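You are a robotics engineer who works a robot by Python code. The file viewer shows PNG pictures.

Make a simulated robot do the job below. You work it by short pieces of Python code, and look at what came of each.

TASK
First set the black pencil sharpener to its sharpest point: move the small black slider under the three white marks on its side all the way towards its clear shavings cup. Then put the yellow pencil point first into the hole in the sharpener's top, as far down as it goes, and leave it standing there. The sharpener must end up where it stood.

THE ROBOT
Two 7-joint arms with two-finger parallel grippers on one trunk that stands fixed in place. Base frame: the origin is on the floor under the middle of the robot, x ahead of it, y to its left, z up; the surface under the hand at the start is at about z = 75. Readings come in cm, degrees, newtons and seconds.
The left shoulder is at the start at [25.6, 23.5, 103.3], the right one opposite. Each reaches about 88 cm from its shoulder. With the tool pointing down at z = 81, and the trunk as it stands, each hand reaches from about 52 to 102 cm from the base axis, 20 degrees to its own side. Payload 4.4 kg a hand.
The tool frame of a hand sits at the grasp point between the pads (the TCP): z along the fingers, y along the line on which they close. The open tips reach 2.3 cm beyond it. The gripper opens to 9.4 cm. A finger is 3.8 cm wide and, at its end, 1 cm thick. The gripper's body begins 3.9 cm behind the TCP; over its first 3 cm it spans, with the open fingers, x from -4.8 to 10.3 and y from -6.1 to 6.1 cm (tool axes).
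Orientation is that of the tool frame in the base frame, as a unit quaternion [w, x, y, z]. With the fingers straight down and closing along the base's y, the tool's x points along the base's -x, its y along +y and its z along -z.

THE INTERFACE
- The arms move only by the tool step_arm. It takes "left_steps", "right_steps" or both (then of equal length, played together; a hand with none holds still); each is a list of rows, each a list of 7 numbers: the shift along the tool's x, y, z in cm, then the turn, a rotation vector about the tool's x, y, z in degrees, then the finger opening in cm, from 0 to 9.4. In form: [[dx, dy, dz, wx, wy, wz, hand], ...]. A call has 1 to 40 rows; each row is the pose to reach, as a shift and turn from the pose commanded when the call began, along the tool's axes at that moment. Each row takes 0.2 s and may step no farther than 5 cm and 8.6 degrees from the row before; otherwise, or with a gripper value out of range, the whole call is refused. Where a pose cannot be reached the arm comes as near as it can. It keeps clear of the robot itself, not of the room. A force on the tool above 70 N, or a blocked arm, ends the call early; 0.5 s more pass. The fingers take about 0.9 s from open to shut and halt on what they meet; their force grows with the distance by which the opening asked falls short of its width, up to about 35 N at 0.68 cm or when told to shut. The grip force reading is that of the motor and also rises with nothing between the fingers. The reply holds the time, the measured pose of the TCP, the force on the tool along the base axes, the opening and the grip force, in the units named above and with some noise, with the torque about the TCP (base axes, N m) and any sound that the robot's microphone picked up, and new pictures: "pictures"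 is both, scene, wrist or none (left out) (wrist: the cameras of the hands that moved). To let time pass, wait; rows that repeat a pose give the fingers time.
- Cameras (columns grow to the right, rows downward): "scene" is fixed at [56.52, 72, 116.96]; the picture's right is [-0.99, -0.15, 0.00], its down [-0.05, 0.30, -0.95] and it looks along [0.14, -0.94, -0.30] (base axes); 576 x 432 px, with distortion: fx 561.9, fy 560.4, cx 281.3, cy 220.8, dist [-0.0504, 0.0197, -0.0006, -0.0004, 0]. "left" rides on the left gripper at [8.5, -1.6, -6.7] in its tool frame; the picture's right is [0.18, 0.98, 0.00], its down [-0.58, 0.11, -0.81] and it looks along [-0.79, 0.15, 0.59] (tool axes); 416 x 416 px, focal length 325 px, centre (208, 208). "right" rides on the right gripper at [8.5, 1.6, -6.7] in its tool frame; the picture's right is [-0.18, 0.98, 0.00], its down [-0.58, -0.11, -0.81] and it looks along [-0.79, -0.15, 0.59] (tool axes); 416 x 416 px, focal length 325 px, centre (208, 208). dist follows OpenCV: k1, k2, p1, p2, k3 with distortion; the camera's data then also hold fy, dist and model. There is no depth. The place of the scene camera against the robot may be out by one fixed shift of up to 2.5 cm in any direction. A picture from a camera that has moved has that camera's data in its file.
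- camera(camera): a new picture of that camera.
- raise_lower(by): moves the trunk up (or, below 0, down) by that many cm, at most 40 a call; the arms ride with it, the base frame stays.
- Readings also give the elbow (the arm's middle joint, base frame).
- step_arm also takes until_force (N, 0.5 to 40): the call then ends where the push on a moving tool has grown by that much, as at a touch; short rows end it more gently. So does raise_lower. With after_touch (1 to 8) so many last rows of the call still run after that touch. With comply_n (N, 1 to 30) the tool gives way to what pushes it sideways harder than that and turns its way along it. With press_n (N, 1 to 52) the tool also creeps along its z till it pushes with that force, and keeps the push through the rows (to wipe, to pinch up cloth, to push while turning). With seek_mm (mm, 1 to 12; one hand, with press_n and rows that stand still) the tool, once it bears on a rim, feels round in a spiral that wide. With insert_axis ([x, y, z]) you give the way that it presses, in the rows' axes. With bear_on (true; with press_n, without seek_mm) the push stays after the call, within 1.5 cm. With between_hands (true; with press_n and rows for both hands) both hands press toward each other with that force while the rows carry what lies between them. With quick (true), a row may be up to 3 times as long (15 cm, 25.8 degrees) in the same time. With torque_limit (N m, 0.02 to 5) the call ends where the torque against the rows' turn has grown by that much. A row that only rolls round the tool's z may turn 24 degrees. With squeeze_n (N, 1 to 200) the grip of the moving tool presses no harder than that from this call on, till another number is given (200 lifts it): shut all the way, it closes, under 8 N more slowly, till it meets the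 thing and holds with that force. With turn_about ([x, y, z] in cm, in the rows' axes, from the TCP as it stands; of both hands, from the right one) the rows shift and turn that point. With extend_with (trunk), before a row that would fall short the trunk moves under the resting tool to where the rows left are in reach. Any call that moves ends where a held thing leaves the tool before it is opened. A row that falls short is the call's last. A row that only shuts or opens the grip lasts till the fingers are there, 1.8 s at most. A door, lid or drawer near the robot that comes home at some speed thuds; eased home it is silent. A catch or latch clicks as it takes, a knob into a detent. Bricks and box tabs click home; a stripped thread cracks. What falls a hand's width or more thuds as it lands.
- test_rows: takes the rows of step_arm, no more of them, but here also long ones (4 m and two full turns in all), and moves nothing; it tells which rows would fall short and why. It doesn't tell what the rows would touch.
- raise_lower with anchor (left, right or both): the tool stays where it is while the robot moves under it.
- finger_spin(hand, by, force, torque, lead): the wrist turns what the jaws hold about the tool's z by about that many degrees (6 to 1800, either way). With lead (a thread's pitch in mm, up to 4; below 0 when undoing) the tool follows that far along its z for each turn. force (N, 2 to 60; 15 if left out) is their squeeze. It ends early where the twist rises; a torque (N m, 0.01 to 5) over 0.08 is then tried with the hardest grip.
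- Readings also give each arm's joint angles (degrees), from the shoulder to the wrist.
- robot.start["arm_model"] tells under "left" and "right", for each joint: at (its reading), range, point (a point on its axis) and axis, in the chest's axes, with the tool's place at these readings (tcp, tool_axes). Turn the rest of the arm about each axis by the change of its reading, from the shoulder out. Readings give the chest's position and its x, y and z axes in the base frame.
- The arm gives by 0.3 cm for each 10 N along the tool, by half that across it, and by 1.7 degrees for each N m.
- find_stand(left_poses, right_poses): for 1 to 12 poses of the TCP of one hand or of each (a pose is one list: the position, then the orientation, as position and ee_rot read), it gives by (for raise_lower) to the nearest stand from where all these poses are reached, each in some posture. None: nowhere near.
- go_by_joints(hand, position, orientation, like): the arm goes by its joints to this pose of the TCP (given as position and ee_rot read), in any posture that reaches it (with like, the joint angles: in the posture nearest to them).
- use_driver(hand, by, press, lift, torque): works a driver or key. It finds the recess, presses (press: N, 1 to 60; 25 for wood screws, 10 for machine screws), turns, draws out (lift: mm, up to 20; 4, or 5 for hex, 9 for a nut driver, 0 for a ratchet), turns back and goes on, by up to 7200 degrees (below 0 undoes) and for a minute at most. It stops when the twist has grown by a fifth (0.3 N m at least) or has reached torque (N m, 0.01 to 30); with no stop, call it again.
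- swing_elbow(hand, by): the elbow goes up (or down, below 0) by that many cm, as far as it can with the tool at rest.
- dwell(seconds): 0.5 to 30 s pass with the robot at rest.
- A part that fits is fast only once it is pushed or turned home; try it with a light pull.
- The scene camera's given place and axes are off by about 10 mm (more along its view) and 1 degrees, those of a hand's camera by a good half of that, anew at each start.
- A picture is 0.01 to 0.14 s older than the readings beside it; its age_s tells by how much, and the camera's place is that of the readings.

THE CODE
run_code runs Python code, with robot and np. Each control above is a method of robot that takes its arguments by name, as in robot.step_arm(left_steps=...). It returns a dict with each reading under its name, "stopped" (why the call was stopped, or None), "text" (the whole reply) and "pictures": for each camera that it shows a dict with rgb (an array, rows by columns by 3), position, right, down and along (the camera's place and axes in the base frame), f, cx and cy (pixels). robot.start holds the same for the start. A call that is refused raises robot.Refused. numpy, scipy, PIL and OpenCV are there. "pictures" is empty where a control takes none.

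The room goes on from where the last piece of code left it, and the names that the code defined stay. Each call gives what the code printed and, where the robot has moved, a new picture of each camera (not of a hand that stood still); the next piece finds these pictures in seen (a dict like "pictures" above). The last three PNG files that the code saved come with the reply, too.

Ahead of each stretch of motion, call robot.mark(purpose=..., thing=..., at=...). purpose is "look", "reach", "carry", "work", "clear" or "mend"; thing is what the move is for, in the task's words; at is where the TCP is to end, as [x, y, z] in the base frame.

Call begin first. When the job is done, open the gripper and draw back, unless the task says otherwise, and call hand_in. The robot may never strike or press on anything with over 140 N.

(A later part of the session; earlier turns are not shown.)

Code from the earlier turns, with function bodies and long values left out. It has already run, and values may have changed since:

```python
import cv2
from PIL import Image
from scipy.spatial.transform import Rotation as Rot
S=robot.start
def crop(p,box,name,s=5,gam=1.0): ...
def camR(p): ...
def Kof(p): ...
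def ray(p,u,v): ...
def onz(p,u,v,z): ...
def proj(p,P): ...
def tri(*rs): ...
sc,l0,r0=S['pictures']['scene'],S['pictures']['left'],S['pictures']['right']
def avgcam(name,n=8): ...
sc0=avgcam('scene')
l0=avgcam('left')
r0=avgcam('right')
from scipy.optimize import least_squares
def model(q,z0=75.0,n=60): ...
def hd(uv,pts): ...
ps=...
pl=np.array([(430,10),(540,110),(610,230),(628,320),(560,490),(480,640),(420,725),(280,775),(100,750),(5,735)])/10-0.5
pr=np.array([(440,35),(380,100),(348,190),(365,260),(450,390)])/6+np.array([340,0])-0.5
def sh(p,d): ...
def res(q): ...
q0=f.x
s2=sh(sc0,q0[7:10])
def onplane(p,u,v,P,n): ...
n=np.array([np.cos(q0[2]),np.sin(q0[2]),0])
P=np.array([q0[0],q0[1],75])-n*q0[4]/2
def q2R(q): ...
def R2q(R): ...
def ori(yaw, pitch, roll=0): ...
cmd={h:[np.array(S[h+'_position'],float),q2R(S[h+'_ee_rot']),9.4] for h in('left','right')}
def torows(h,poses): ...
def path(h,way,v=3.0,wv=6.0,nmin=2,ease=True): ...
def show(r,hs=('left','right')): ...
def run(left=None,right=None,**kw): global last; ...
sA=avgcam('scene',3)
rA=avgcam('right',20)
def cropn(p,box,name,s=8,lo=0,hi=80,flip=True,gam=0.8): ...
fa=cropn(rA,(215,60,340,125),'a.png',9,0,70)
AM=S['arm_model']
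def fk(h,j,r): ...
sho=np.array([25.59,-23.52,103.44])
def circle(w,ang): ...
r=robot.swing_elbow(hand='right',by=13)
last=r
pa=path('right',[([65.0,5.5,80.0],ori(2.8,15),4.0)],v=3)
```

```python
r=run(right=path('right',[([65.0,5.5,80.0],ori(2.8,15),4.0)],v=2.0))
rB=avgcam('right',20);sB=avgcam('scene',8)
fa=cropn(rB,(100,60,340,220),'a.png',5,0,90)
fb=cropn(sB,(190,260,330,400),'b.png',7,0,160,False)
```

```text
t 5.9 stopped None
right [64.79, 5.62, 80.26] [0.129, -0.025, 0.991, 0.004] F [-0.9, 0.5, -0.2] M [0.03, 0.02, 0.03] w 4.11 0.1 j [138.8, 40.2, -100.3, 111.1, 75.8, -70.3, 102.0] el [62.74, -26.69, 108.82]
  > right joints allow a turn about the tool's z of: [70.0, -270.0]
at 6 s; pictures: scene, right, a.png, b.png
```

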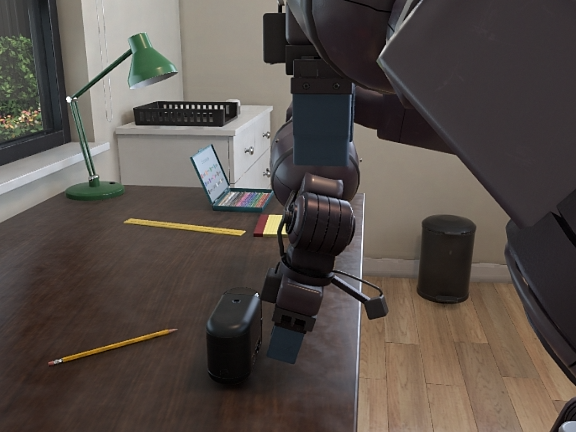

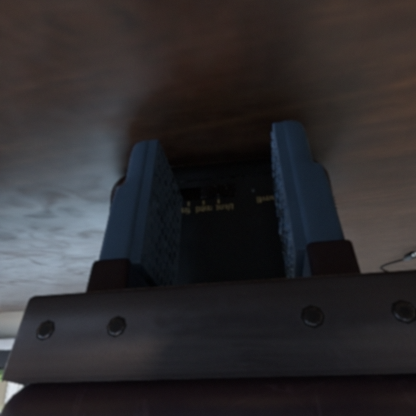

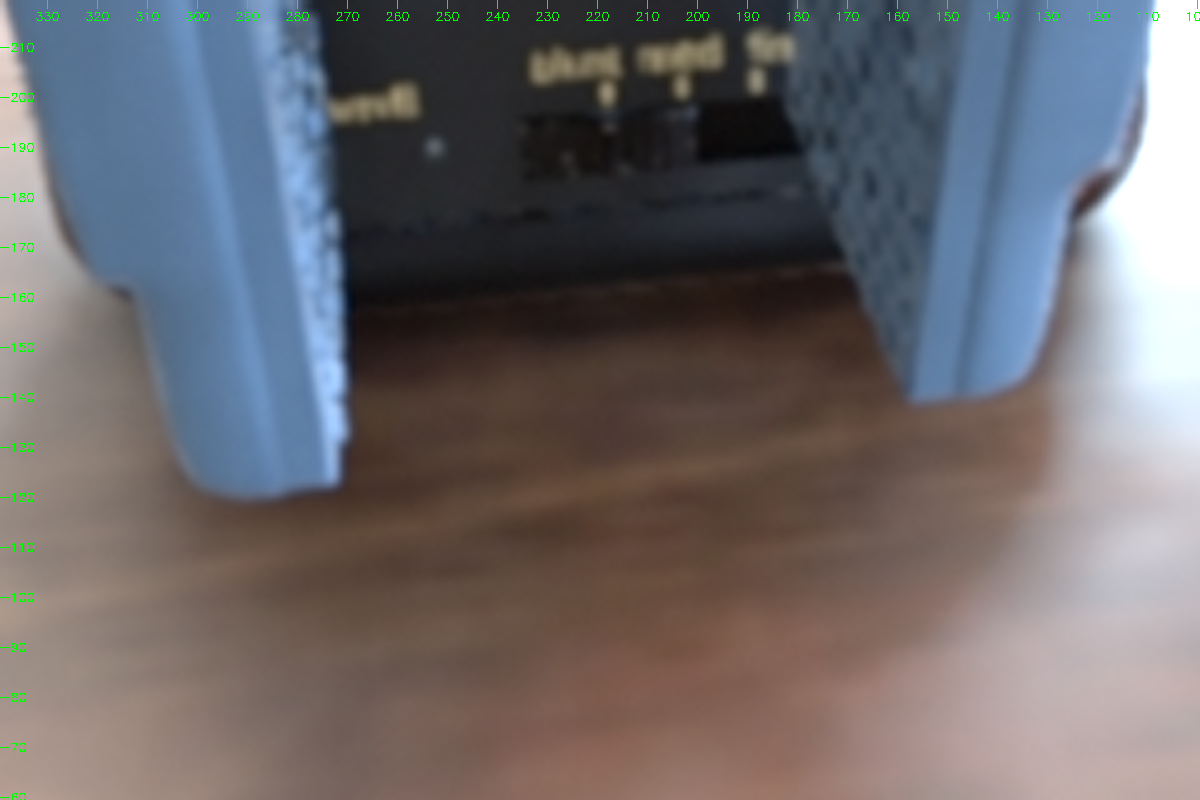

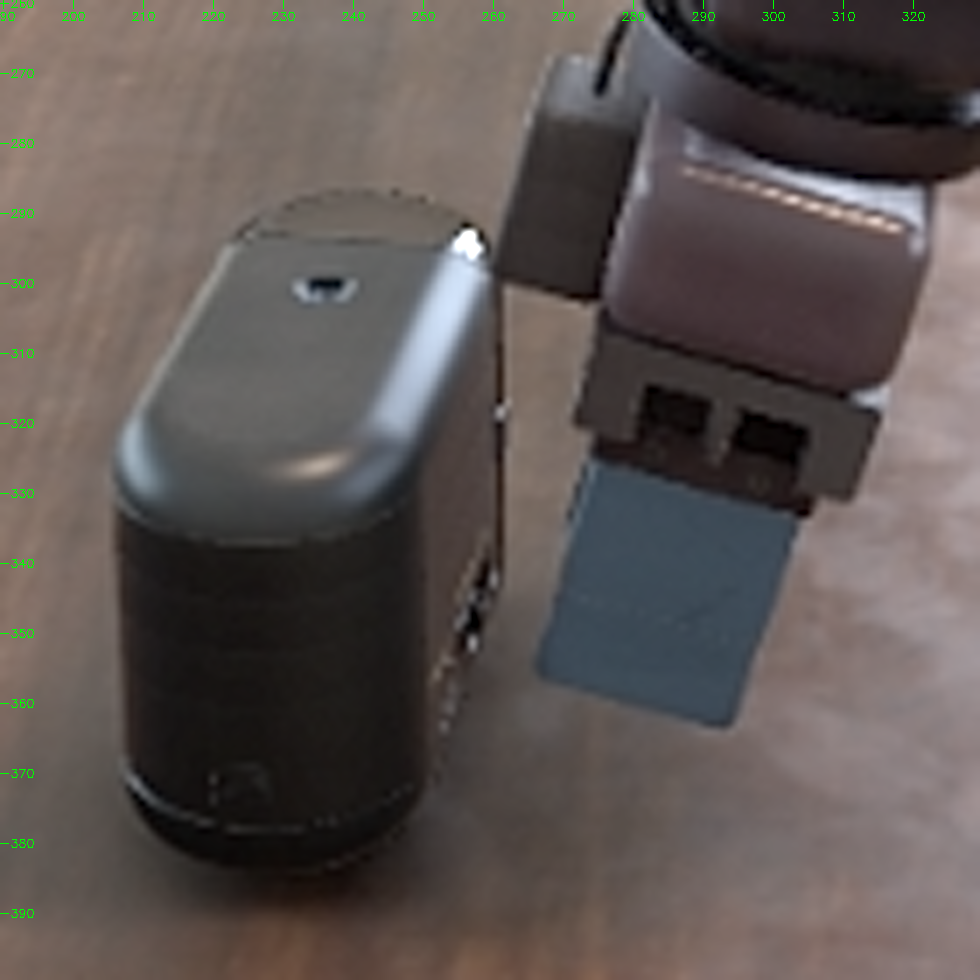

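```python
rB=avgcam('right',40);sB=avgcam('scene',30)
fB=cropn(rB,(175,165,265,220),'a.png',13,0,45)
fA=cropn(rA,(232,78,305,112),'b.png',16,0,45)
fs=cropn(sB,(244,328,276,370),'c.png',22,0,90,False)
def blob(p,u,v,rad=2):
    g=np.array(p['rgb'],float).mean(2)
    for _ in range(3):
        ui,vi=int(round(u)),int(round(v));w=g[vi-rad:vi+rad+1,ui-rad:ui+rad+1];w=np.clip(w-(w.min()+0.4*(w.max()-w.min())),0,None)
        ys,xs=np.mgrid[vi-rad:vi+rad+1,ui-rad:ui+rad+1];u,v=(w*xs).sum()/w.sum(),(w*ys).sum()/w.sum()
    return u,v
A=[(301,91),(275.4,99.2),(264.2,100.5),(252.8,101.7)];B=[(252.7,190),(218,200.5),(203,202),(188,203.3)]
for a,b in zip(A,B):
    a=blob(rA,*a,1);b=blob(rB,*b);print(np.array(a),np.array(b),tri(ray(rA,*a),ray(rB,*b)))
print(rB['position'],camR(rB))
def tool_from_cam(p,h):
    sg=1 if h=='right' else -1
    p0=S['pictures'][h];Rc=q2R(S[h+'_ee_rot']).as_matrix().T@camR(p0)
    Rt=camR(p)@Rc.T; return np.array(p['position'])-Rt@np.array([8.52,1.59*sg,-6.7]),Rot.from_matrix(Rt)
for p in(r0,rA,rB): t,R=tool_from_cam(p,'right');print(t,np.round(R2q(R),4).tolist())
for p,w in((r0,9.4),(rA,6.1),(rB,4.11)):
    t,R=tool_from_cam(p,'right')
    print([proj(p,t+R.apply([x,y*w/2,2.3])) for x in(1.9,-1.9) for y in(1,-1)])
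print([proj(sh(sB,q0[7:10]),t+R.apply([x,2.05+0.7,2.3])) for x in(1.9,-1.9)])
```

```text
[301.19  90.86] [252.61 190.08] (array([69.53,  7.27, 78.08]), [0.05, 0.05])
[275.46  99.48] [218.03 200.92] (array([69.67,  5.53, 78.41]), [0.05, 0.05])
[264.22 100.78] [203.09 202.18] (array([69.68,  4.79, 78.39]), [0.05, 0.05])
[252.85 102.02] [188.13 203.39] (array([69.69,  4.03, 78.37]), [0.05, 0.05])
[54.91  6.7  84.66] [[ 0.13  0.36  0.92]
 [ 0.99 -0.09 -0.1 ]
 [ 0.05  0.93 -0.37]]
[ 59.63 -21.72 109.2 ] [-0.0, 0.001, 1.0, -0.001]
[62.06  1.52 89.17] [0.1016, -0.0206, 0.9946, 0.0011]
[64.92  5.58 80.36] [0.1288, -0.023, 0.9914, 0.0032]
[array([344.16,  87.54]), array([ 66.55, 131.05]), array([330.04, 169.81]), array([111.46, 196.51])]
[array([290.13,  96.01]), array([110.4 , 124.18]), array([288.44, 174.89]), array([146.79, 192.2 ])]
[array([258.74, 100.93]), array([137.75, 119.89]), array([264.06, 177.87]), array([168.68, 189.52])]
[array([301.46, 360.13]), array([272.89, 351.94])]
at 6 s; pictures: a.png, b.png, c.png
```

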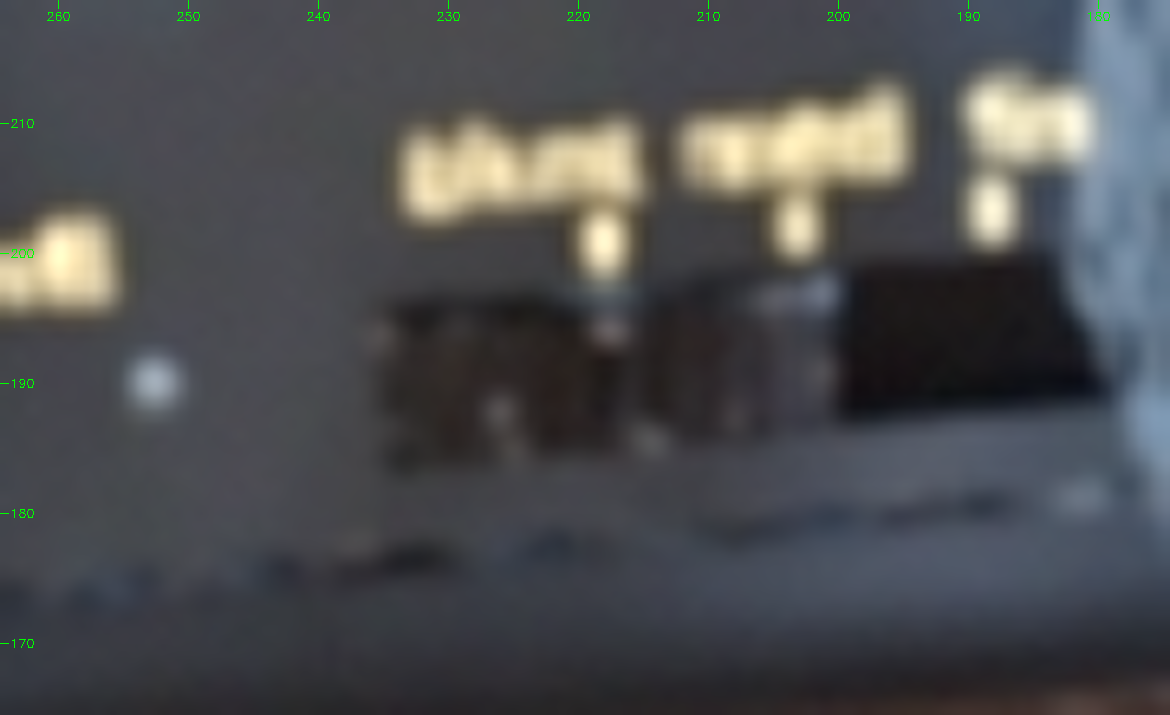

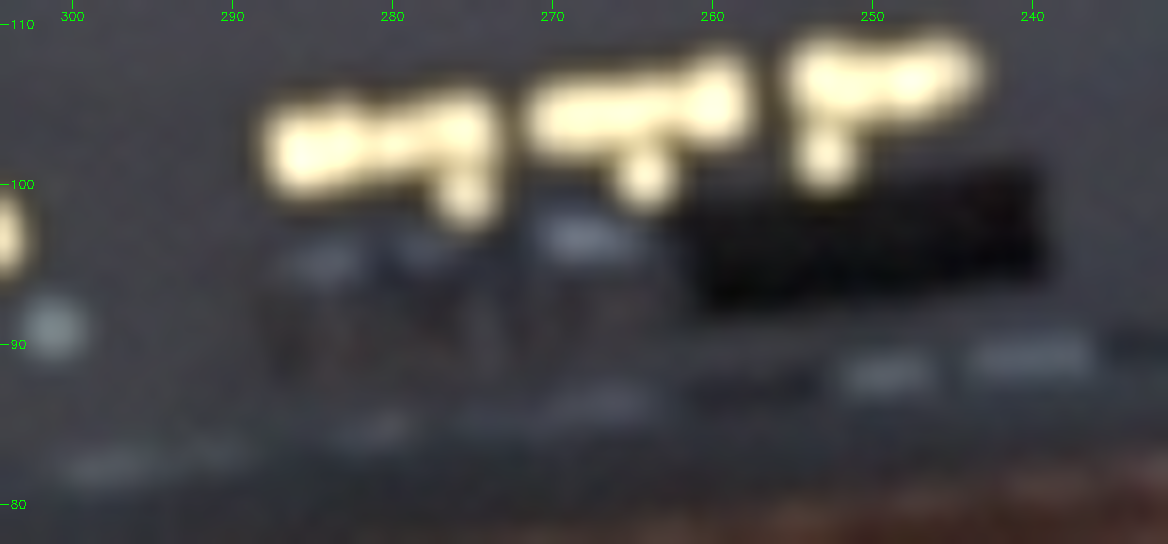

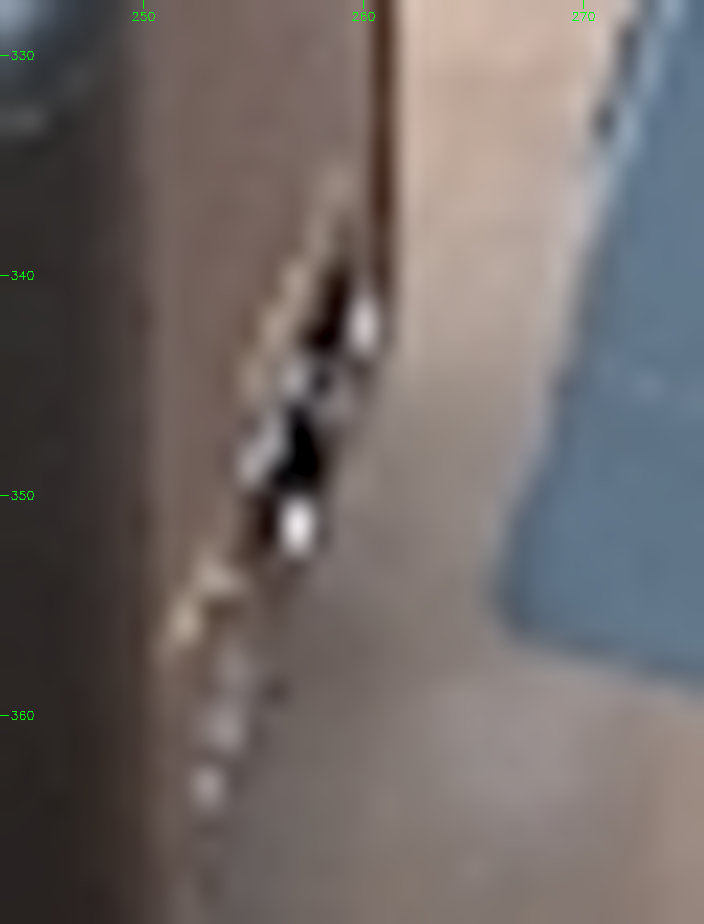

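```python
cropn(r0,(10,90,416,300),'a.png',3,0,160,False)
cropn(rA,(50,100,400,300),'b.png',3,0,130,False)
cropn(l0,(0,90,416,330),'c.png',3,0,160,False)
```

```text
at 6 s; pictures: a.png, b.png, c.png
```

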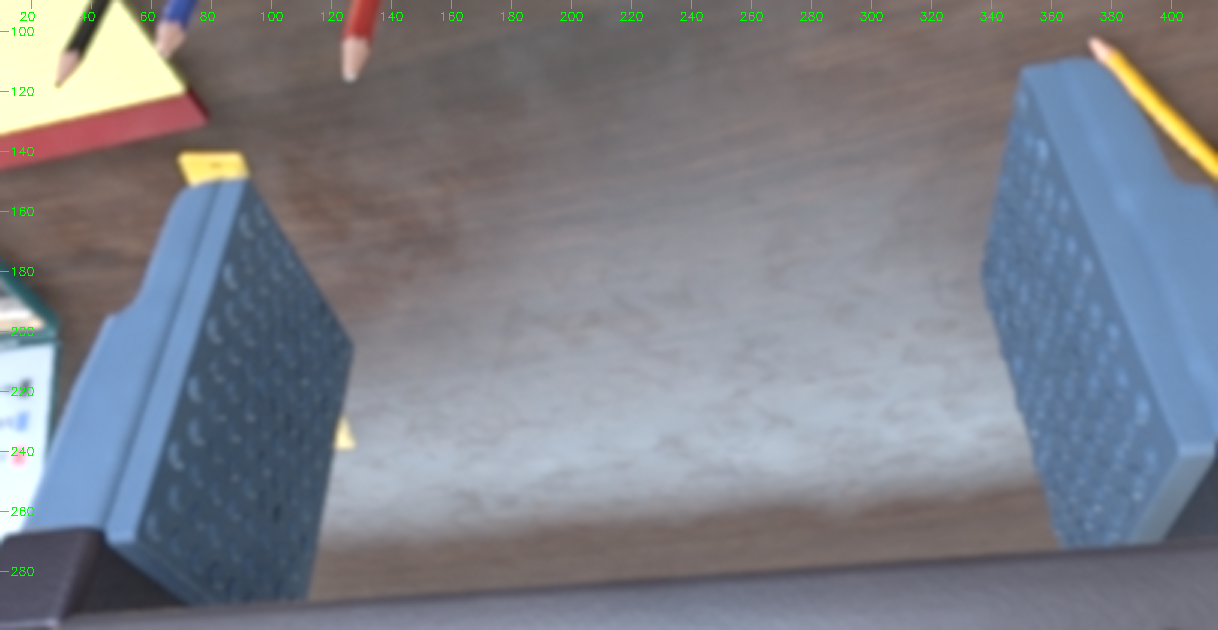

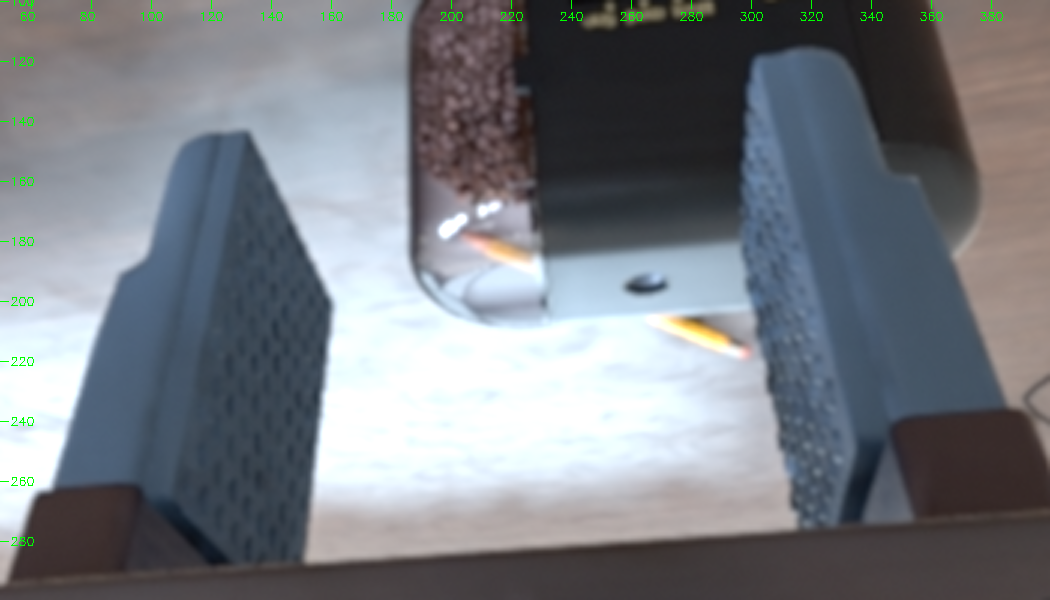

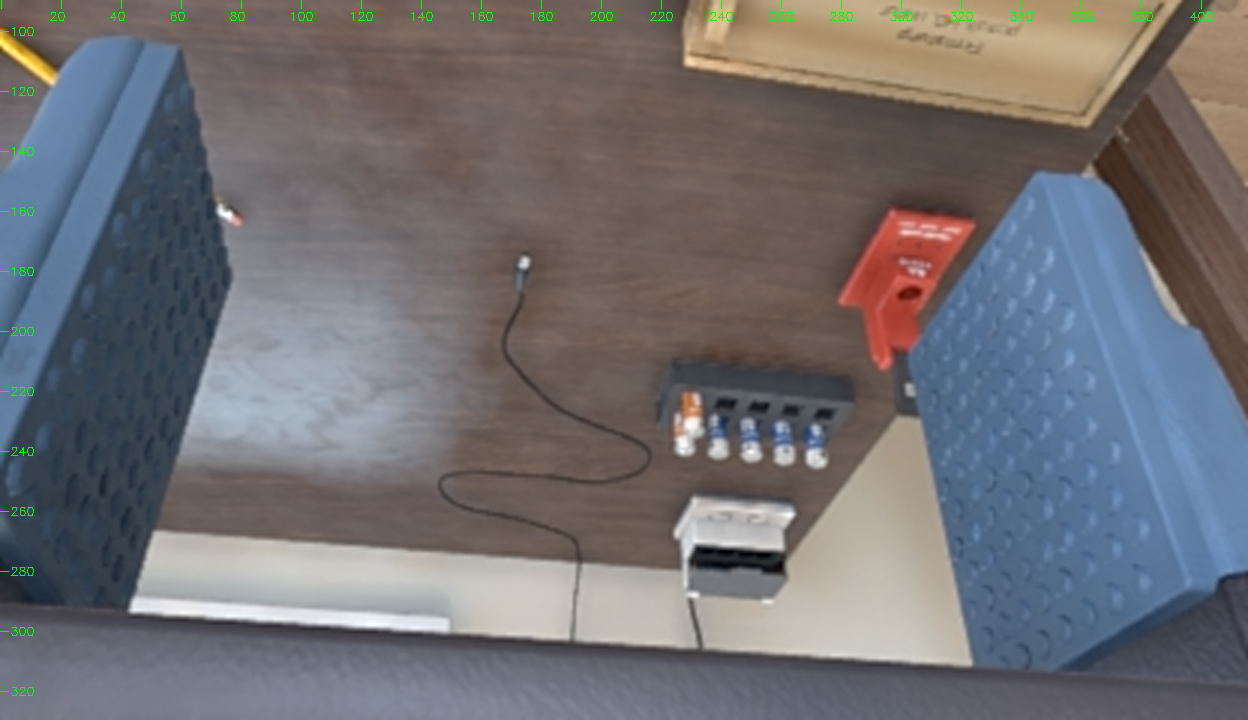

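```python
RC={h:q2R(S[h+'_ee_rot']).as_matrix().T@camR(S['pictures'][h]) for h in('left','right')}
TC={'right':np.array([8.52,1.59,-6.7]),'left':np.array([8.52,-1.59,-6.7])}
views={}
def addview(name,p,h,meas=None):
    t,R=tool_from_cam(p,h)
    if meas is not None: t=(t+np.array(meas))/2
    views[name]=dict(h=h,t=t,R=R,p=p)
addview('r0',r0,'right',S['right_position']);addview('l0',l0,'left',S['left_position'])
addview('rA',rA,'right',[62.05,1.62,89.13]);addview('rB',rB,'right',[64.79,5.62,80.26])
# finger obs: view, sx, y, zkind, uv
FO=[('r0',1,4.7,0,(349.8,112.2)),('r0',1,-4.7,0,(92.2,148.8)),('r0',-1,4.7,0,(336.8,179.5)),('r0',-1,-4.7,0,(127.5,204.8)),('r0',1,4.7,1,(403.2,238.5)),('r0',1,-4.7,1,(53.8,269.8)),
('rA',1,3.05,0,(300.5,118.2)),('rA',1,-3.05,0,(131.8,143.2)),('rA',-1,-3.05,0,(160.5,199.8)),('rA',1,3.05,1,(336.2,245.2)),('rA',1,-3.05,1,(106.2,267.2)),
('rB',1,2.05,0,(271.7,122.3)),('rB',1,-2.05,0,(157.5,138.9)),
('l0',1,-4.7,0,(59.5,104.5)),('l0',1,4.7,0,(345.2,146.8)),('l0',-1,-4.7,0,(76.8,181.2)),('l0',-1,4.7,0,(302.2,208.8)),('l0',1,4.7,1,(396.8,286.8))]
SO=[('l0',-1,5.3,(292.9,164.7)),('l0',1,5.3,(348.5,166.1)),('rB',-1,2.7,(266.1,355.8)),('rB',1,2.7,(294.2,363.8)),('rA',-1,3.7,(291,285)),('rA',1,3.7,(320,291.5))]
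PO={'led':{'rA':(301.19,90.86),'rB':(252.61,190.08)},'d1':{'rA':(275.4,99.3),'rB':(218.03,200.8)},'d2':{'rA':(264.2,100.6),'rB':(203.09,202.1)},'d3':{'rA':(252.85,101.8),'rB':(188.13,203.3)},
'hole':{'rA':(265,194.3),'sc':(235.9,300.6)},'gold':{'rA':(315.6,95.9),'l0':(16.9,2.9),'sc':(252.6,355)},
'eraser':{'rA':(299.5,217.3),'l0':(80,163.5),'sc':(47.8,363.2)},'tip':{'rA':(202,177.5),'r0':(372.5,102),'sc':(177.7,329)},'red':{'sc':(309.3,171.5),'r0':(126.3,117)}}
P0={'led':[69.5,7.3,78],'d1':[69.7,5.5,78.4],'d2':[69.7,4.8,78.4],'d3':[69.7,4,78.4],'hole':[73,4.3,83.6],'gold':[69.5,8,78.5],'eraser':[97.6,10.6,75.4],'tip':[83.9,-1.7,75.4],'red':[66.9,-30,93.5]}
def mkcam(base,pos,Rm):
    q=dict(base);q.update(position=pos,right=Rm[:,0],down=Rm[:,1],along=Rm[:,2]);return q
def handcam(p,h,t,R,c): return mkcam(p,t+R.apply(TC[h]+c[:3]),R.as_matrix()@RC[h]@Rot.from_rotvec(c[3:6],degrees=True).as_matrix())
def scenecam(p,c): return mkcam(p,np.array(sc['position'])+c[:3],camR(sc)@Rot.from_rotvec(c[3:6],degrees=True).as_matrix())
def unpack(x):
    C={'right':x[0:6],'left':x[6:12],'sc':x[12:18]};g=x[18:21];i=21;T={};cams={}
    for k,v in views.items():
        T[k]=(v['t']+x[i:i+3],v['R']*Rot.from_rotvec(x[i+3:i+6],degrees=True));i+=6
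        cams[k]=handcam(v['p'],v['h'],*T[k],C[v['h']])
    cams['sc']=scenecam(sc0,C['sc']);Pt={}
    for k in PO: Pt[k]=x[i:i+3];i+=3
    return C,g,T,cams,Pt
extra=lambda C,g,T,cams,Pt:[[(Pt['tip'][2]-Pt['eraser'][2])/0.05,(Pt['tip'][2]-75.4)/0.5]]
def bres(x):
    C,g,T,cams,Pt=unpack(x);r=[]
    for v,sx,y,zk,uv in FO: r.append((proj(cams[v],T[v][0]+T[v][1].apply([sx*g[0],y,g[1+zk]]))-uv)/1.0)
    for v,sx,y,uv in SO: r.append((proj(cams['sc'],T[v][0]+T[v][1].apply([sx*1.9,y,2.25]))-uv)/0.8)
    for k,o in PO.items():
        for v,uv in o.items(): r.append((proj(cams[v],Pt[k])-uv)/0.7)
    for h in('left','right'): r+= [C[h][:3]/0.45,C[h][3:]/0.5]
    r+=[C['sc'][:3]/1.5,C['sc'][3:]/0.8,(g-[1.85,2.3,-2.3])/[0.1,0.07,0.5]]
    for i in range(len(views)): r+=[x[21+6*i:24+6*i]/0.07,x[24+6*i:27+6*i]/0.15]
    r+=extra(C,g,T,cams,Pt)
    return np.concatenate(r)
def bundle():
    global C,g,T,cams,Pt,fit
    x0=np.r_[np.zeros(18),1.85,2.3,-2.3,np.zeros(6*len(views)),np.concatenate([P0[k] for k in PO])]
    fit=least_squares(bres,x0,loss='soft_l1');C,g,T,cams,Pt=unpack(fit.x)
    print(C,g);print(Pt);print(np.round(fit.fun,1).tolist())
bundle()
```

```text
{'right': array([ 0.88, -0.4 , -0.25,  0.51,  0.07, -0.07]), 'left': array([ 0.04,  0.25,  0.62,  0.22, -0.29, -0.1 ]), 'sc': array([-0.98, -1.51,  0.45, -0.31, -0.07, -0.04])} [ 1.79  2.27 -2.79]
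{'led': array([68.81,  6.93, 77.74]), 'd1': array([68.91,  5.16, 78.09]), 'd2': array([68.91,  4.4 , 78.09]), 'd3': array([68.9 ,  3.63, 78.08]), 'hole': array([71.93,  3.89, 83.74]), 'gold': array([68.99,  7.84, 78.15]), 'eraser': array([96.88, 10.34, 75.45]), 'tip': array([82.68, -2.  , 75.44]), 'red': array([ 65.77, -30.13,  94.01])}
[0.1, -1.4, -0.9, -0.2, -0.7, 0.7, -0.6, -0.0, 1.1, 0.6, 0.0, 0.7, -0.4, -0.1, 0.8, -0.6, 0.4, 1.0, -1.7, 0.1, 1.6, -1.5, -0.9, 0.1, 0.8, -0.1, 0.1, 0.1, 0.9, 0.4, -0.6, 0.1, 0.9, -0.8, -0.8, -0.1, 0.4, -0.3, -0.3, 0.3, -0.4, -0.5, -0.0, -0.3, 0.4, -0.3, 0.4, 0.2, 0.1, 0.0, -0.0, -0.0, 0.0, 0.0, -0.0, -0.0, 0.0, 0.0, -0.0, -0.0, 0.1, 0.0, -0.1, -0.0, -0.1, 0.4, 0.3, 0.9, 0.1, -0.2, -0.1, 0.0, -0.4, -0.3, -0.2, 0.2, -0.2, 0.1, 0.1, 1.0, -0.4, 0.1, 0.5, -0.6, -0.7, -0.7, 0.3, 0.3, 0.0, 0.2, 0.1, 0.6, 1.4, 0.4, -0.6, -0.2, 2.0, -0.9, -0.5, 1.0, 0.1, -0.1, -0.7, -1.0, 0.3, -0.4, -0.1, -0.1, -0.6, -0.5, -1.0, -0.2, 0.4, 0.0, -0.3, 0.5, -0.8, 0.0, -0.1, 0.1, 0.3, -0.1, 0.2, 0.7, -0.1, 0.5, 0.2, -0.3, 0.4, -0.4, -0.0, -0.7, 0.0, 0.1, -0.0, -0.2, 0.1]
at 6 s; pictures: none, as the robot has not moved
```

```python
pA=np.array([(572,600),(573,760),(545,808),(505,518),(545,535),(400,524),(99,620),(125,740),(160,835),(230,858),(400,842)])
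pA=416-pA/2.5-.5
def res2(q):
    M=model(q,z0=q[7])
    return np.concatenate([hd(proj(cams['sc'],M),ps),hd(proj(cams['l0'],M),pl),hd(proj(cams['r0'],M),pr),hd(proj(cams['rA'],M),pA),[(q[7]-75)/0.2]])
def model(q,z0=75.0,n=60):
    cx,cy,yaw,L,W,H,rt=q[:7];rb=q[8]
    a=np.array([-np.sin(yaw),np.cos(yaw)]);b=np.array([np.cos(yaw),np.sin(yaw)]);pts=[]
    lev=[(z0+0.2+rb-rb*np.sin(t),W/2-rb+rb*np.cos(t)) for t in np.linspace(0,np.pi/2,6)]+[(z0+H-rt+rt*np.sin(t),W/2-rt+rt*np.cos(t)) for t in np.linspace(0,np.pi/2,8)]
    t=np.linspace(0,2*np.pi,n,endpoint=False)+np.pi/n
    for z,r in lev:
        xy=np.array([cx,cy])+np.outer(np.sign(np.sin(t)),a)*(L-W)/2+r*(np.outer(np.cos(t),b)+np.outer(np.sin(t),a));pts.append(np.c_[xy,np.full(n,z)])
    return np.vstack(pts)
f2=least_squares(res2,[72,4.6,0.04,12.7,6.1,8.7,1.8,75,1.2]);print(f2.x,np.degrees(f2.x[2]),f2.fun)
# heading from level lines in the hand pictures
def head(cam,a,b,z):
    A=onz(cam,*a,z);B=onz(cam,*b,z);d=A-B;return A,B,np.degrees(np.arctan2(-d[0],d[1]))
print(head(cams['rA'],(322.8,79.5),(239.5,89.3),76.8))
print(head(cams['rA'],(295,180.7),(232,185.5),83))
print(head(cams['rA'],(297,203),(234,206.6),83.6))
print(head(cams['rB'],(262,173.8),(182,181),76.8))
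print(head(cams['sc'],(207.3,320.1),(223.2,293.6),83.1))
yw=np.radians(2);nw=np.array([np.cos(yw),np.sin(yw),0]);Pw=Pt['d2']
for nm,XY,off in(('sl_tl',(368,305),0),('sl_bl',(372,475),.25),('sl_tr',(840,270),0),('sl_br',(840,437),.25),('slot_t',(950,262),0),('slot_b',(950,410),0)): print(nm,onplane(cams['rB'],*fB(*XY),Pw-nw*off,nw))
print('A slot r',onplane(cams['rA'],*fA(1042,220),Pw,nw))
print('bl',tri(ray(cams['rB'],*fB(378,475)),ray(cams['rA'],*fA(265,385))))
print('tf',tri(ray(cams['rB'],*fB(790,312)),ray(cams['rA'],*fA(595,262))))
```

```text
[71.95  4.96 -0.   13.16  5.82  8.68  1.43 75.09  1.07] -0.2495722402786071 [ 0.81  0.5   0.16  0.04  0.   -1.22 -0.63 -0.18 -0.52 -0.53 -0.78 -0.68
 -0.27 -0.03 -0.08  0.33  1.14  0.42  0.36  0.37 -0.1   0.16  0.18  0.58
  0.55  0.59 -0.23  0.06 -0.09 -0.07  1.04 -0.58 -0.25  0.45 -0.09 -0.33
 -0.85 -0.89  0.74  0.09 -1.19  1.16  0.47]
(array([68.98,  8.56, 76.8 ]), array([68.88,  2.81, 76.8 ]), np.float64(-1.0052335072284613))
(array([71.72,  6.03, 83.  ]), array([71.51,  1.67, 83.  ]), np.float64(-2.6850327099175724))
(array([74.12,  6.34, 83.6 ]), array([73.74,  1.62, 83.6 ]), np.float64(-4.6645055256039605))
(array([68.97,  7.5 , 76.8 ]), array([68.85,  3.35, 76.8 ]), np.float64(-1.5994911813304824))
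(array([74.65,  8.5 , 83.1 ]), array([74.59,  0.54, 83.1 ]), np.float64(-0.39517151726960426))
sl_tl [68.85  6.09 77.96]
sl_bl [68.59  6.14 77.36]
sl_tr [68.91  4.25 77.88]
sl_br [68.66  4.31 77.28]
slot_t [68.93  3.81 77.86]
slot_b [68.93  3.83 77.22]
A slot r [68.96  2.75 77.5 ]
bl (array([68.86,  6.12, 77.22]), [0.0, 0.0])
tf (array([68.53,  4.56, 77.94]), [0.07, 0.07])
at 6 s; pictures: none, as the robot has not moved
```

```python
print(T['rB'][0],R2q(T['rB'][1]))
cmd['right'][0]=T['rB'][0].copy()
Rs_=ori(-3,15)
robot.mark(purpose="reach",thing="slider on the pencil sharpener",at=[66.4,4.45,79.15])
r=run(right=path('right',[([66.05,4.45,79.15],Rs_,4.0)],v=0.6,wv=2))
def hc(p,h):
    t,R=tool_from_cam(p,h);return handcam(p,h,t,R,C[h]),t,R
rC=avgcam('right',20);sC=avgcam('scene',15)
cc,t,R=hc(rC,'right');print(t,R2q(R),[proj(cc,Pt[k]) for k in('d1','d2','d3')],'corner',t+R.apply([-1.8,2.05,2.27]),proj(cc,t+R.apply([-1.8,2.05,2.27])))
fC=cropn(rC,(165,160,300,235),'a.png',8,0,60)
fs=cropn(sC,(240,325,290,375),'c.png',18,0,100,False)
```

```text
[64.83  5.59 80.26] [np.float64(0.12868673464256816), np.float64(-0.023027882962314915), np.float64(0.9914130235463614), np.float64(0.0031076801587662634)]
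t 7.4 stopped None
right [66.07, 4.55, 78.9] [0.128, 0.023, 0.991, -0.002] F [-0.1, 0.0, -0.6] M [0.01, 0.01, -0.02] w 4.11 0.1 j [137.7, 40.8, -101.5, 109.6, 75.4, -70.0, 105.6] el [62.76, -27.12, 108.33]
  > right joints allow a turn about the tool's z of: [70.0, -280.0]
[66.13  4.45 79.03] [np.float64(0.1283983669100278), np.float64(0.024085627421214666), np.float64(0.9914281900614441), np.float64(-0.001971263060414361)] [array([247.83, 211.11]), array([230.99, 213.13]), array([214.24, 214.99])] corner [68.54  6.39 77.3 ] [273.14 187.68]
at 7 s; pictures: scene, right, a.png, c.png
```

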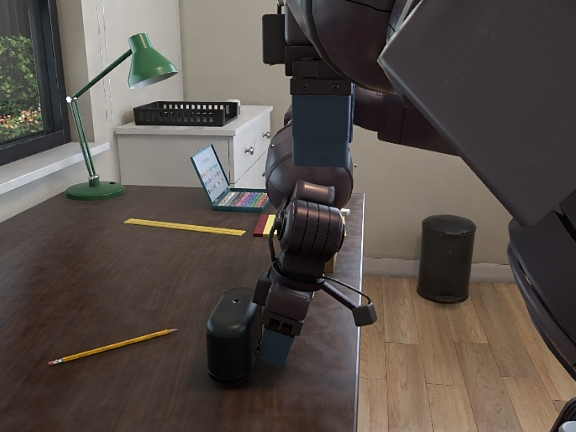

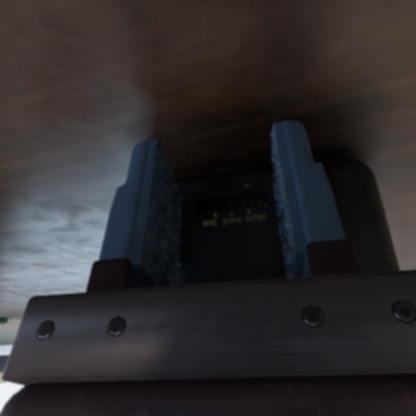

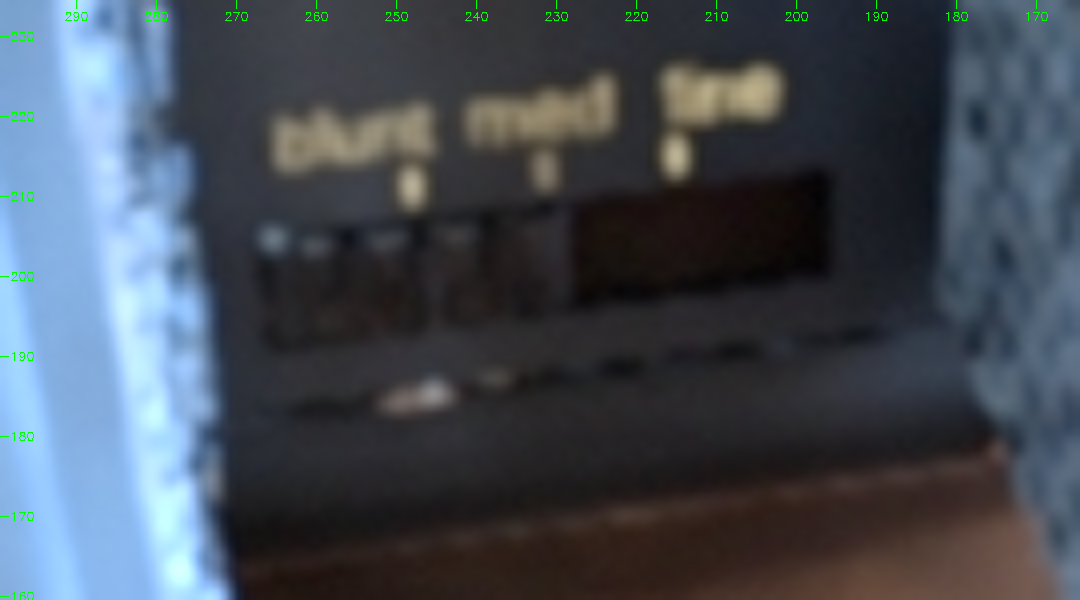

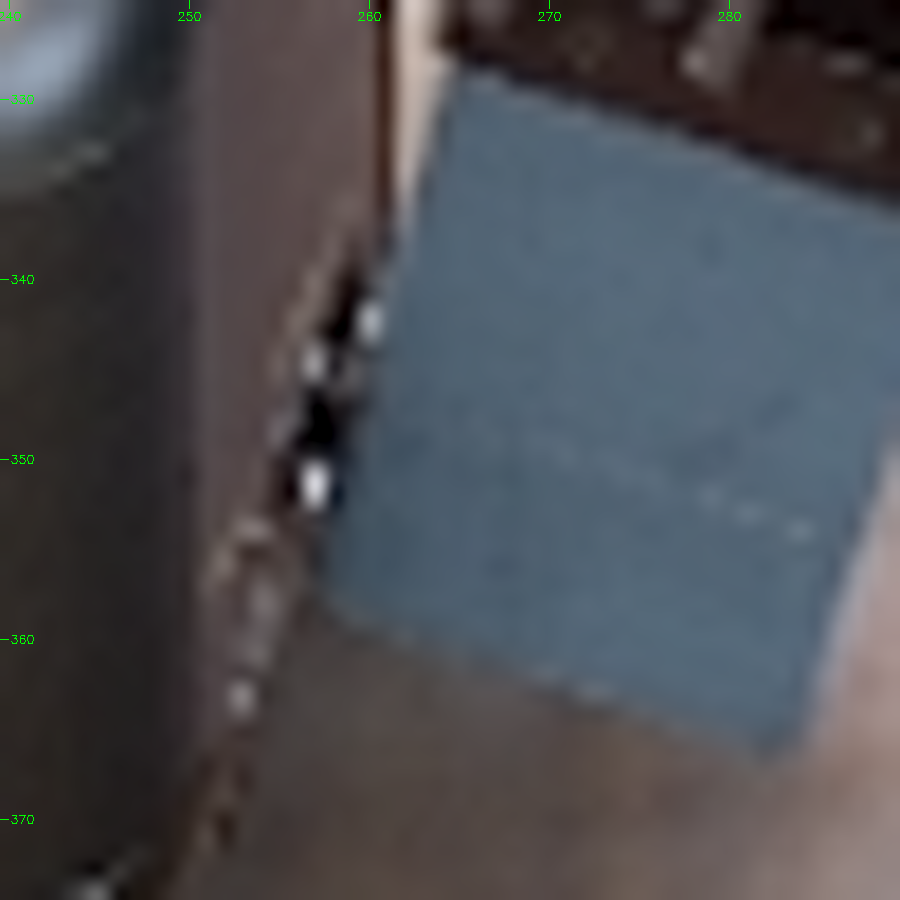

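```python
p0=cmd['right'][0].copy()
poses=[(p0+np.array([0.045*i,0,min(0.22,0.055*i)]),Rs_,4.0) for i in range(1,11)]
r=run(right=poses,until_force=1.5)
rD=avgcam('right',20);sD=avgcam('scene',15)
cc,t,R=hc(rD,'right');print(t,R2q(R),[proj(cc,Pt[k]) for k in('d1','d2','d3')],'corner',t+R.apply([-1.8,2.05,2.27]),proj(cc,t+R.apply([-1.8,2.05,2.27])))
fC=cropn(rD,(165,160,300,235),'a.png',8,0,60)
fs=cropn(sD,(240,325,290,375),'c.png',18,0,100,False)
```

```text
t 9.6 stopped None
right [66.6, 4.52, 79.23] [0.128, 0.023, 0.992, -0.001] F [-0.9, -0.1, 0.8] M [-0.01, 0.04, 0.02] w 4.11 0.1 j [137.7, 41.0, -101.3, 108.9, 75.8, -70.0, 104.6] el [62.65, -27.38, 108.05]
  > right joints allow a turn about the tool's z of: [70.0, -280.0]
[66.54  4.37 79.34] [np.float64(0.1272877067931547), np.float64(0.023726750954887122), np.float64(0.9915789167181646), np.float64(-0.002476470976181134)] [array([247.92, 201.18]), array([230.76, 203.3 ]), array([213.7 , 205.27])] corner [68.95  6.31 77.6 ] [273.14 187.68]
at 10 s; pictures: scene, right, a.png, c.png
```

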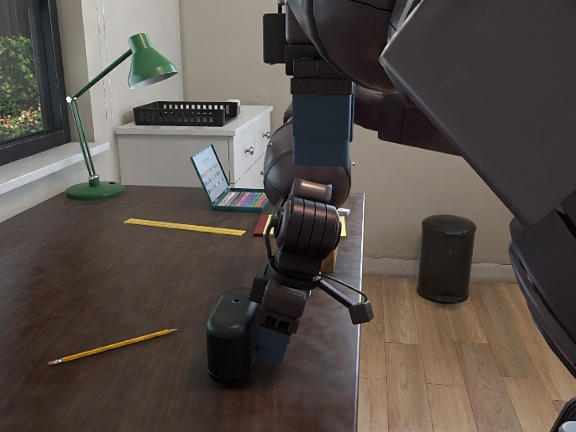

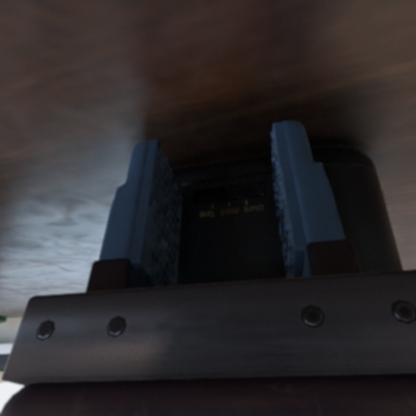

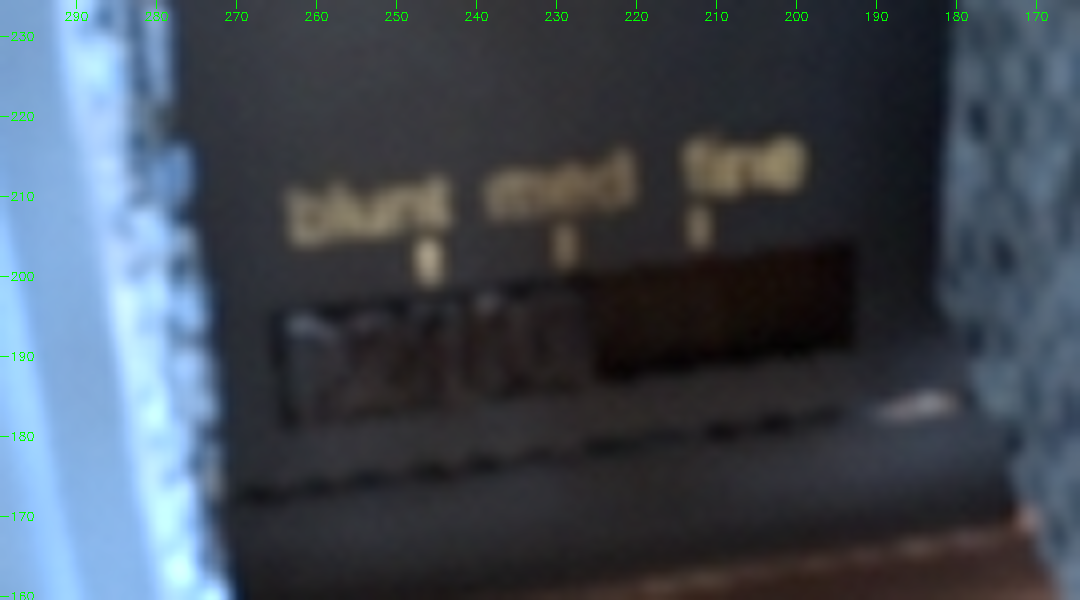

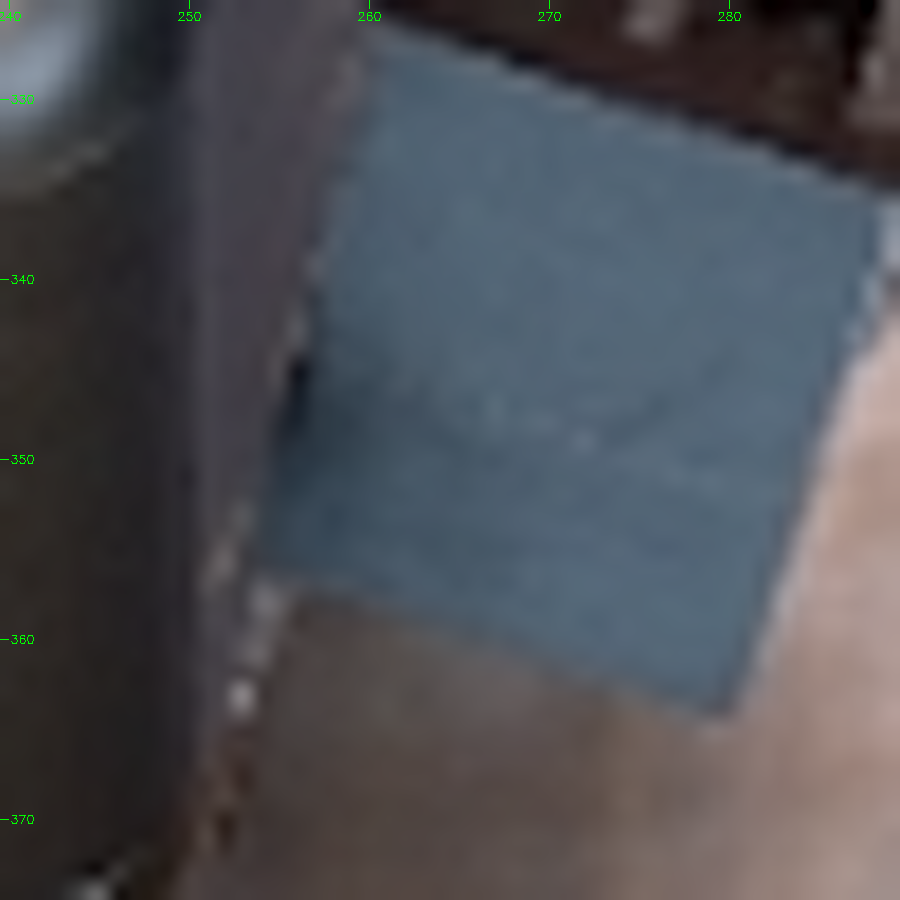

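```python
p0=cmd['right'][0].copy();pslide=p0.copy()
robot.mark(purpose="work",thing="slider on the pencil sharpener",at=list(map(float,p0+[-0.03,-1.95,-0.12])))
poses=[(p0+np.array([-0.02,-0.1*i,-min(0.12,0.05*i)]),Rs_,4.0) for i in range(1,9)]
r=run(right=poses,until_force=5)
def look_slider():
    global rD,sD
    rD=avgcam('right',20);sD=avgcam('scene',15)
    cc,t,R=hc(rD,'right');print(t,[proj(cc,Pt[k]) for k in('d1','d2','d3')],'corner',t+R.apply([-1.8,2.05,2.27]))
    cropn(rD,(175,160,310,235),'a.png',8,0,60)
    both=dict(rgb=np.hstack([sc0['rgb'][280:395,198:275],sD['rgb'][280:395,198:275]]))
    cropn(both,(0,0,154,115),'c.png',8,0,120,False)
look_slider()
```

```text
t 11.5 stopped None
right [66.48, 3.74, 79.17] [0.128, 0.023, 0.992, -0.001] F [-0.6, 0.0, -0.9] M [0.0, 0.03, 0.02] w 4.11 0.4 j [137.5, 42.0, -101.4, 109.7, 75.4, -69.9, 104.4] el [62.61, -28.28, 107.95]
  > right joints allow a turn about the tool's z of: [70.0, -280.0]
[66.53  3.7  79.18] [array([263.77, 202.31]), array([246.25, 204.49]), array([228.83, 206.5 ])] corner [68.94  5.64 77.45]
at 11 s; pictures: scene, right, a.png, c.png
```

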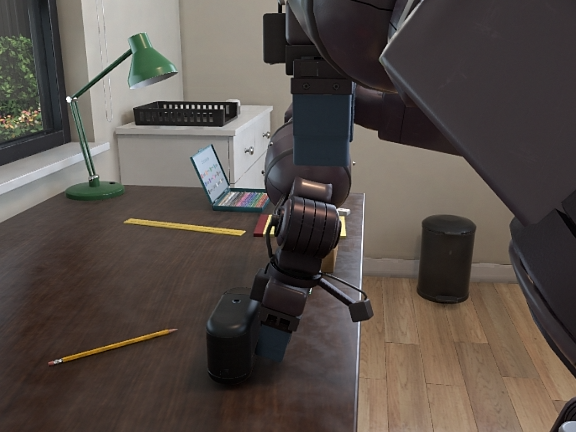

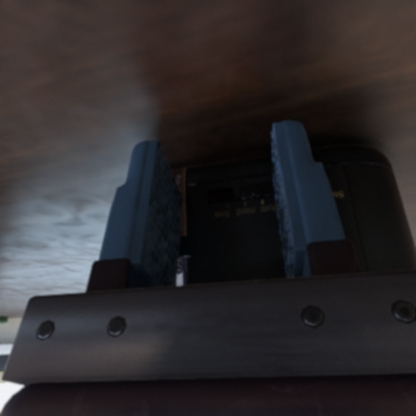

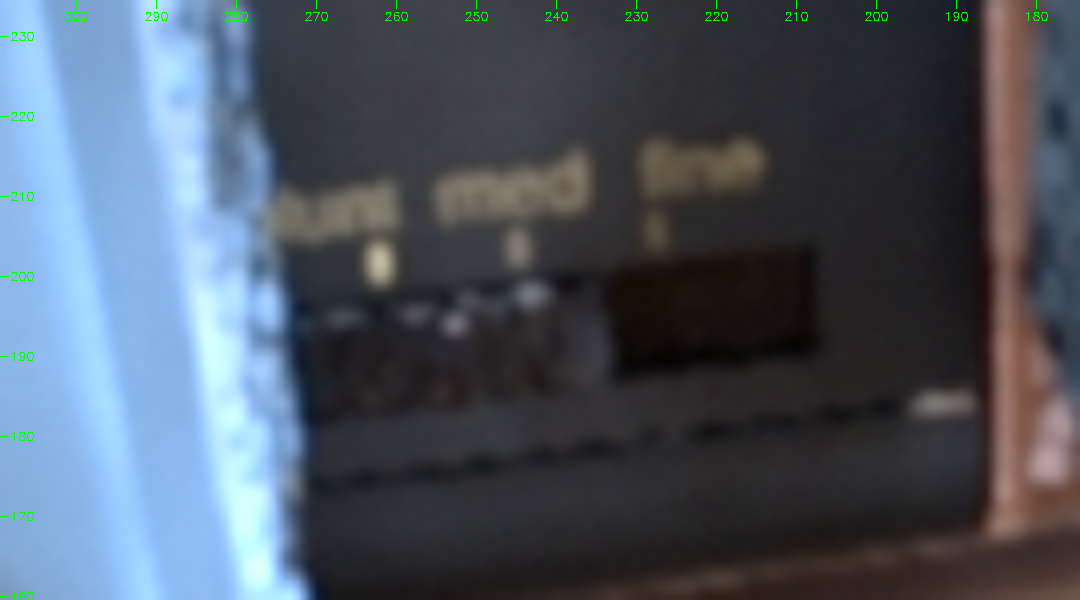

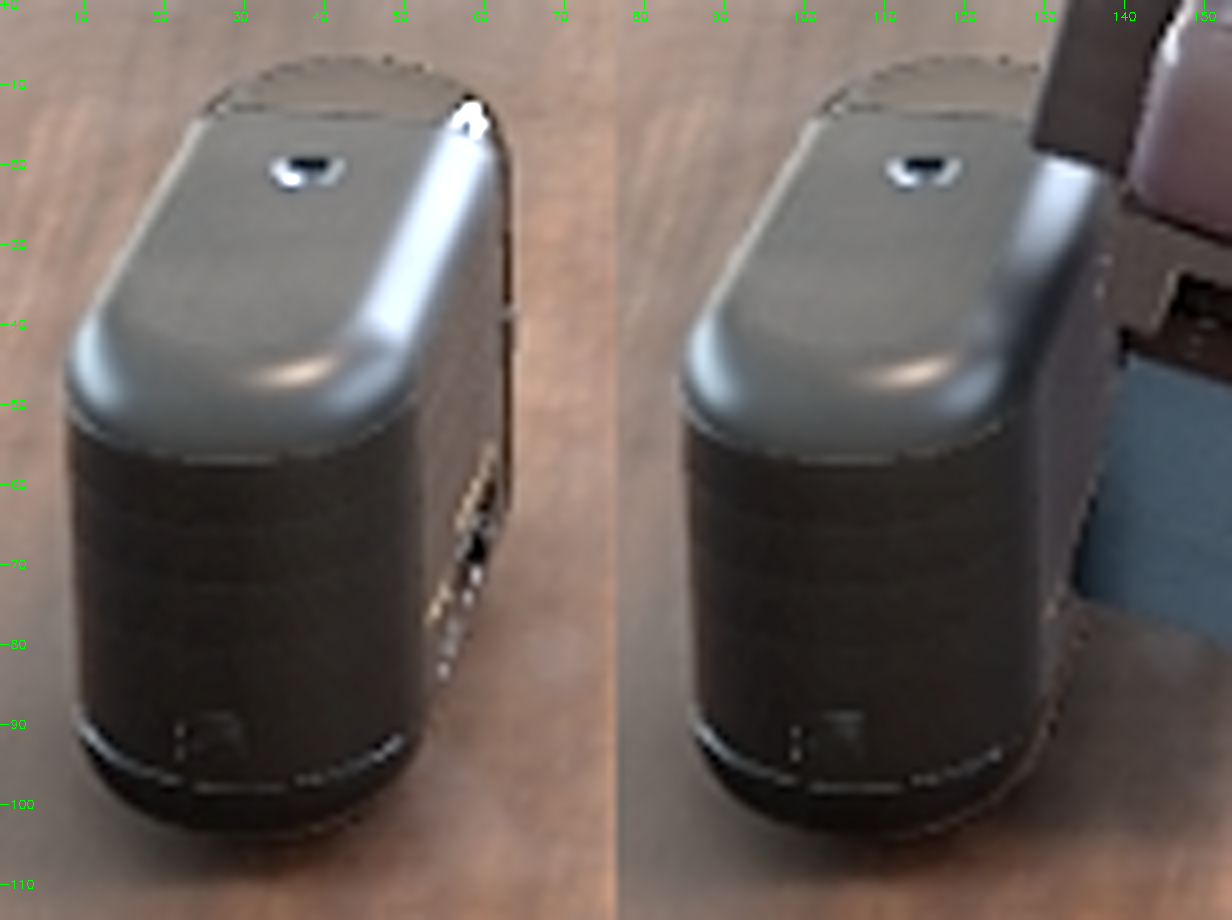

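```python
p0=cmd['right'][0].copy()
ds=[0.15,0.3,0.45,0.6,0.75,0.88,0.98,1.06,1.13,1.19,1.25,1.30,1.30,1.30]
r=run(right=[(p0+np.array([-0.015*d,-d,0]),Rs_,4.0) for d in ds],until_force=3)
look_slider()
```

```text
t 14.4 stopped None
right [66.47, 2.52, 79.15] [0.128, 0.023, 0.992, -0.001] F [-0.6, 1.2, 0.9] M [0.03, 0.0, 0.03] w 4.1 0.2 j [137.2, 44.0, -101.6, 111.3, 74.8, -69.8, 104.2] el [62.2, -29.45, 108.09]
  > left_mean force: [0.02, -0.02, -0.15]
  > right_mean force: [-1.03, 0.55, -0.07]
  > right joints allow a turn about the tool's z of: [70.0, -280.0]
  > heard: click
[66.6   2.41 79.25] [array([294.22, 196.2 ]), array([276.04, 198.46]), array([257.96, 200.54])] corner [69.02  4.35 77.52]
at 14 s; pictures: scene, right, a.png, c.png
```

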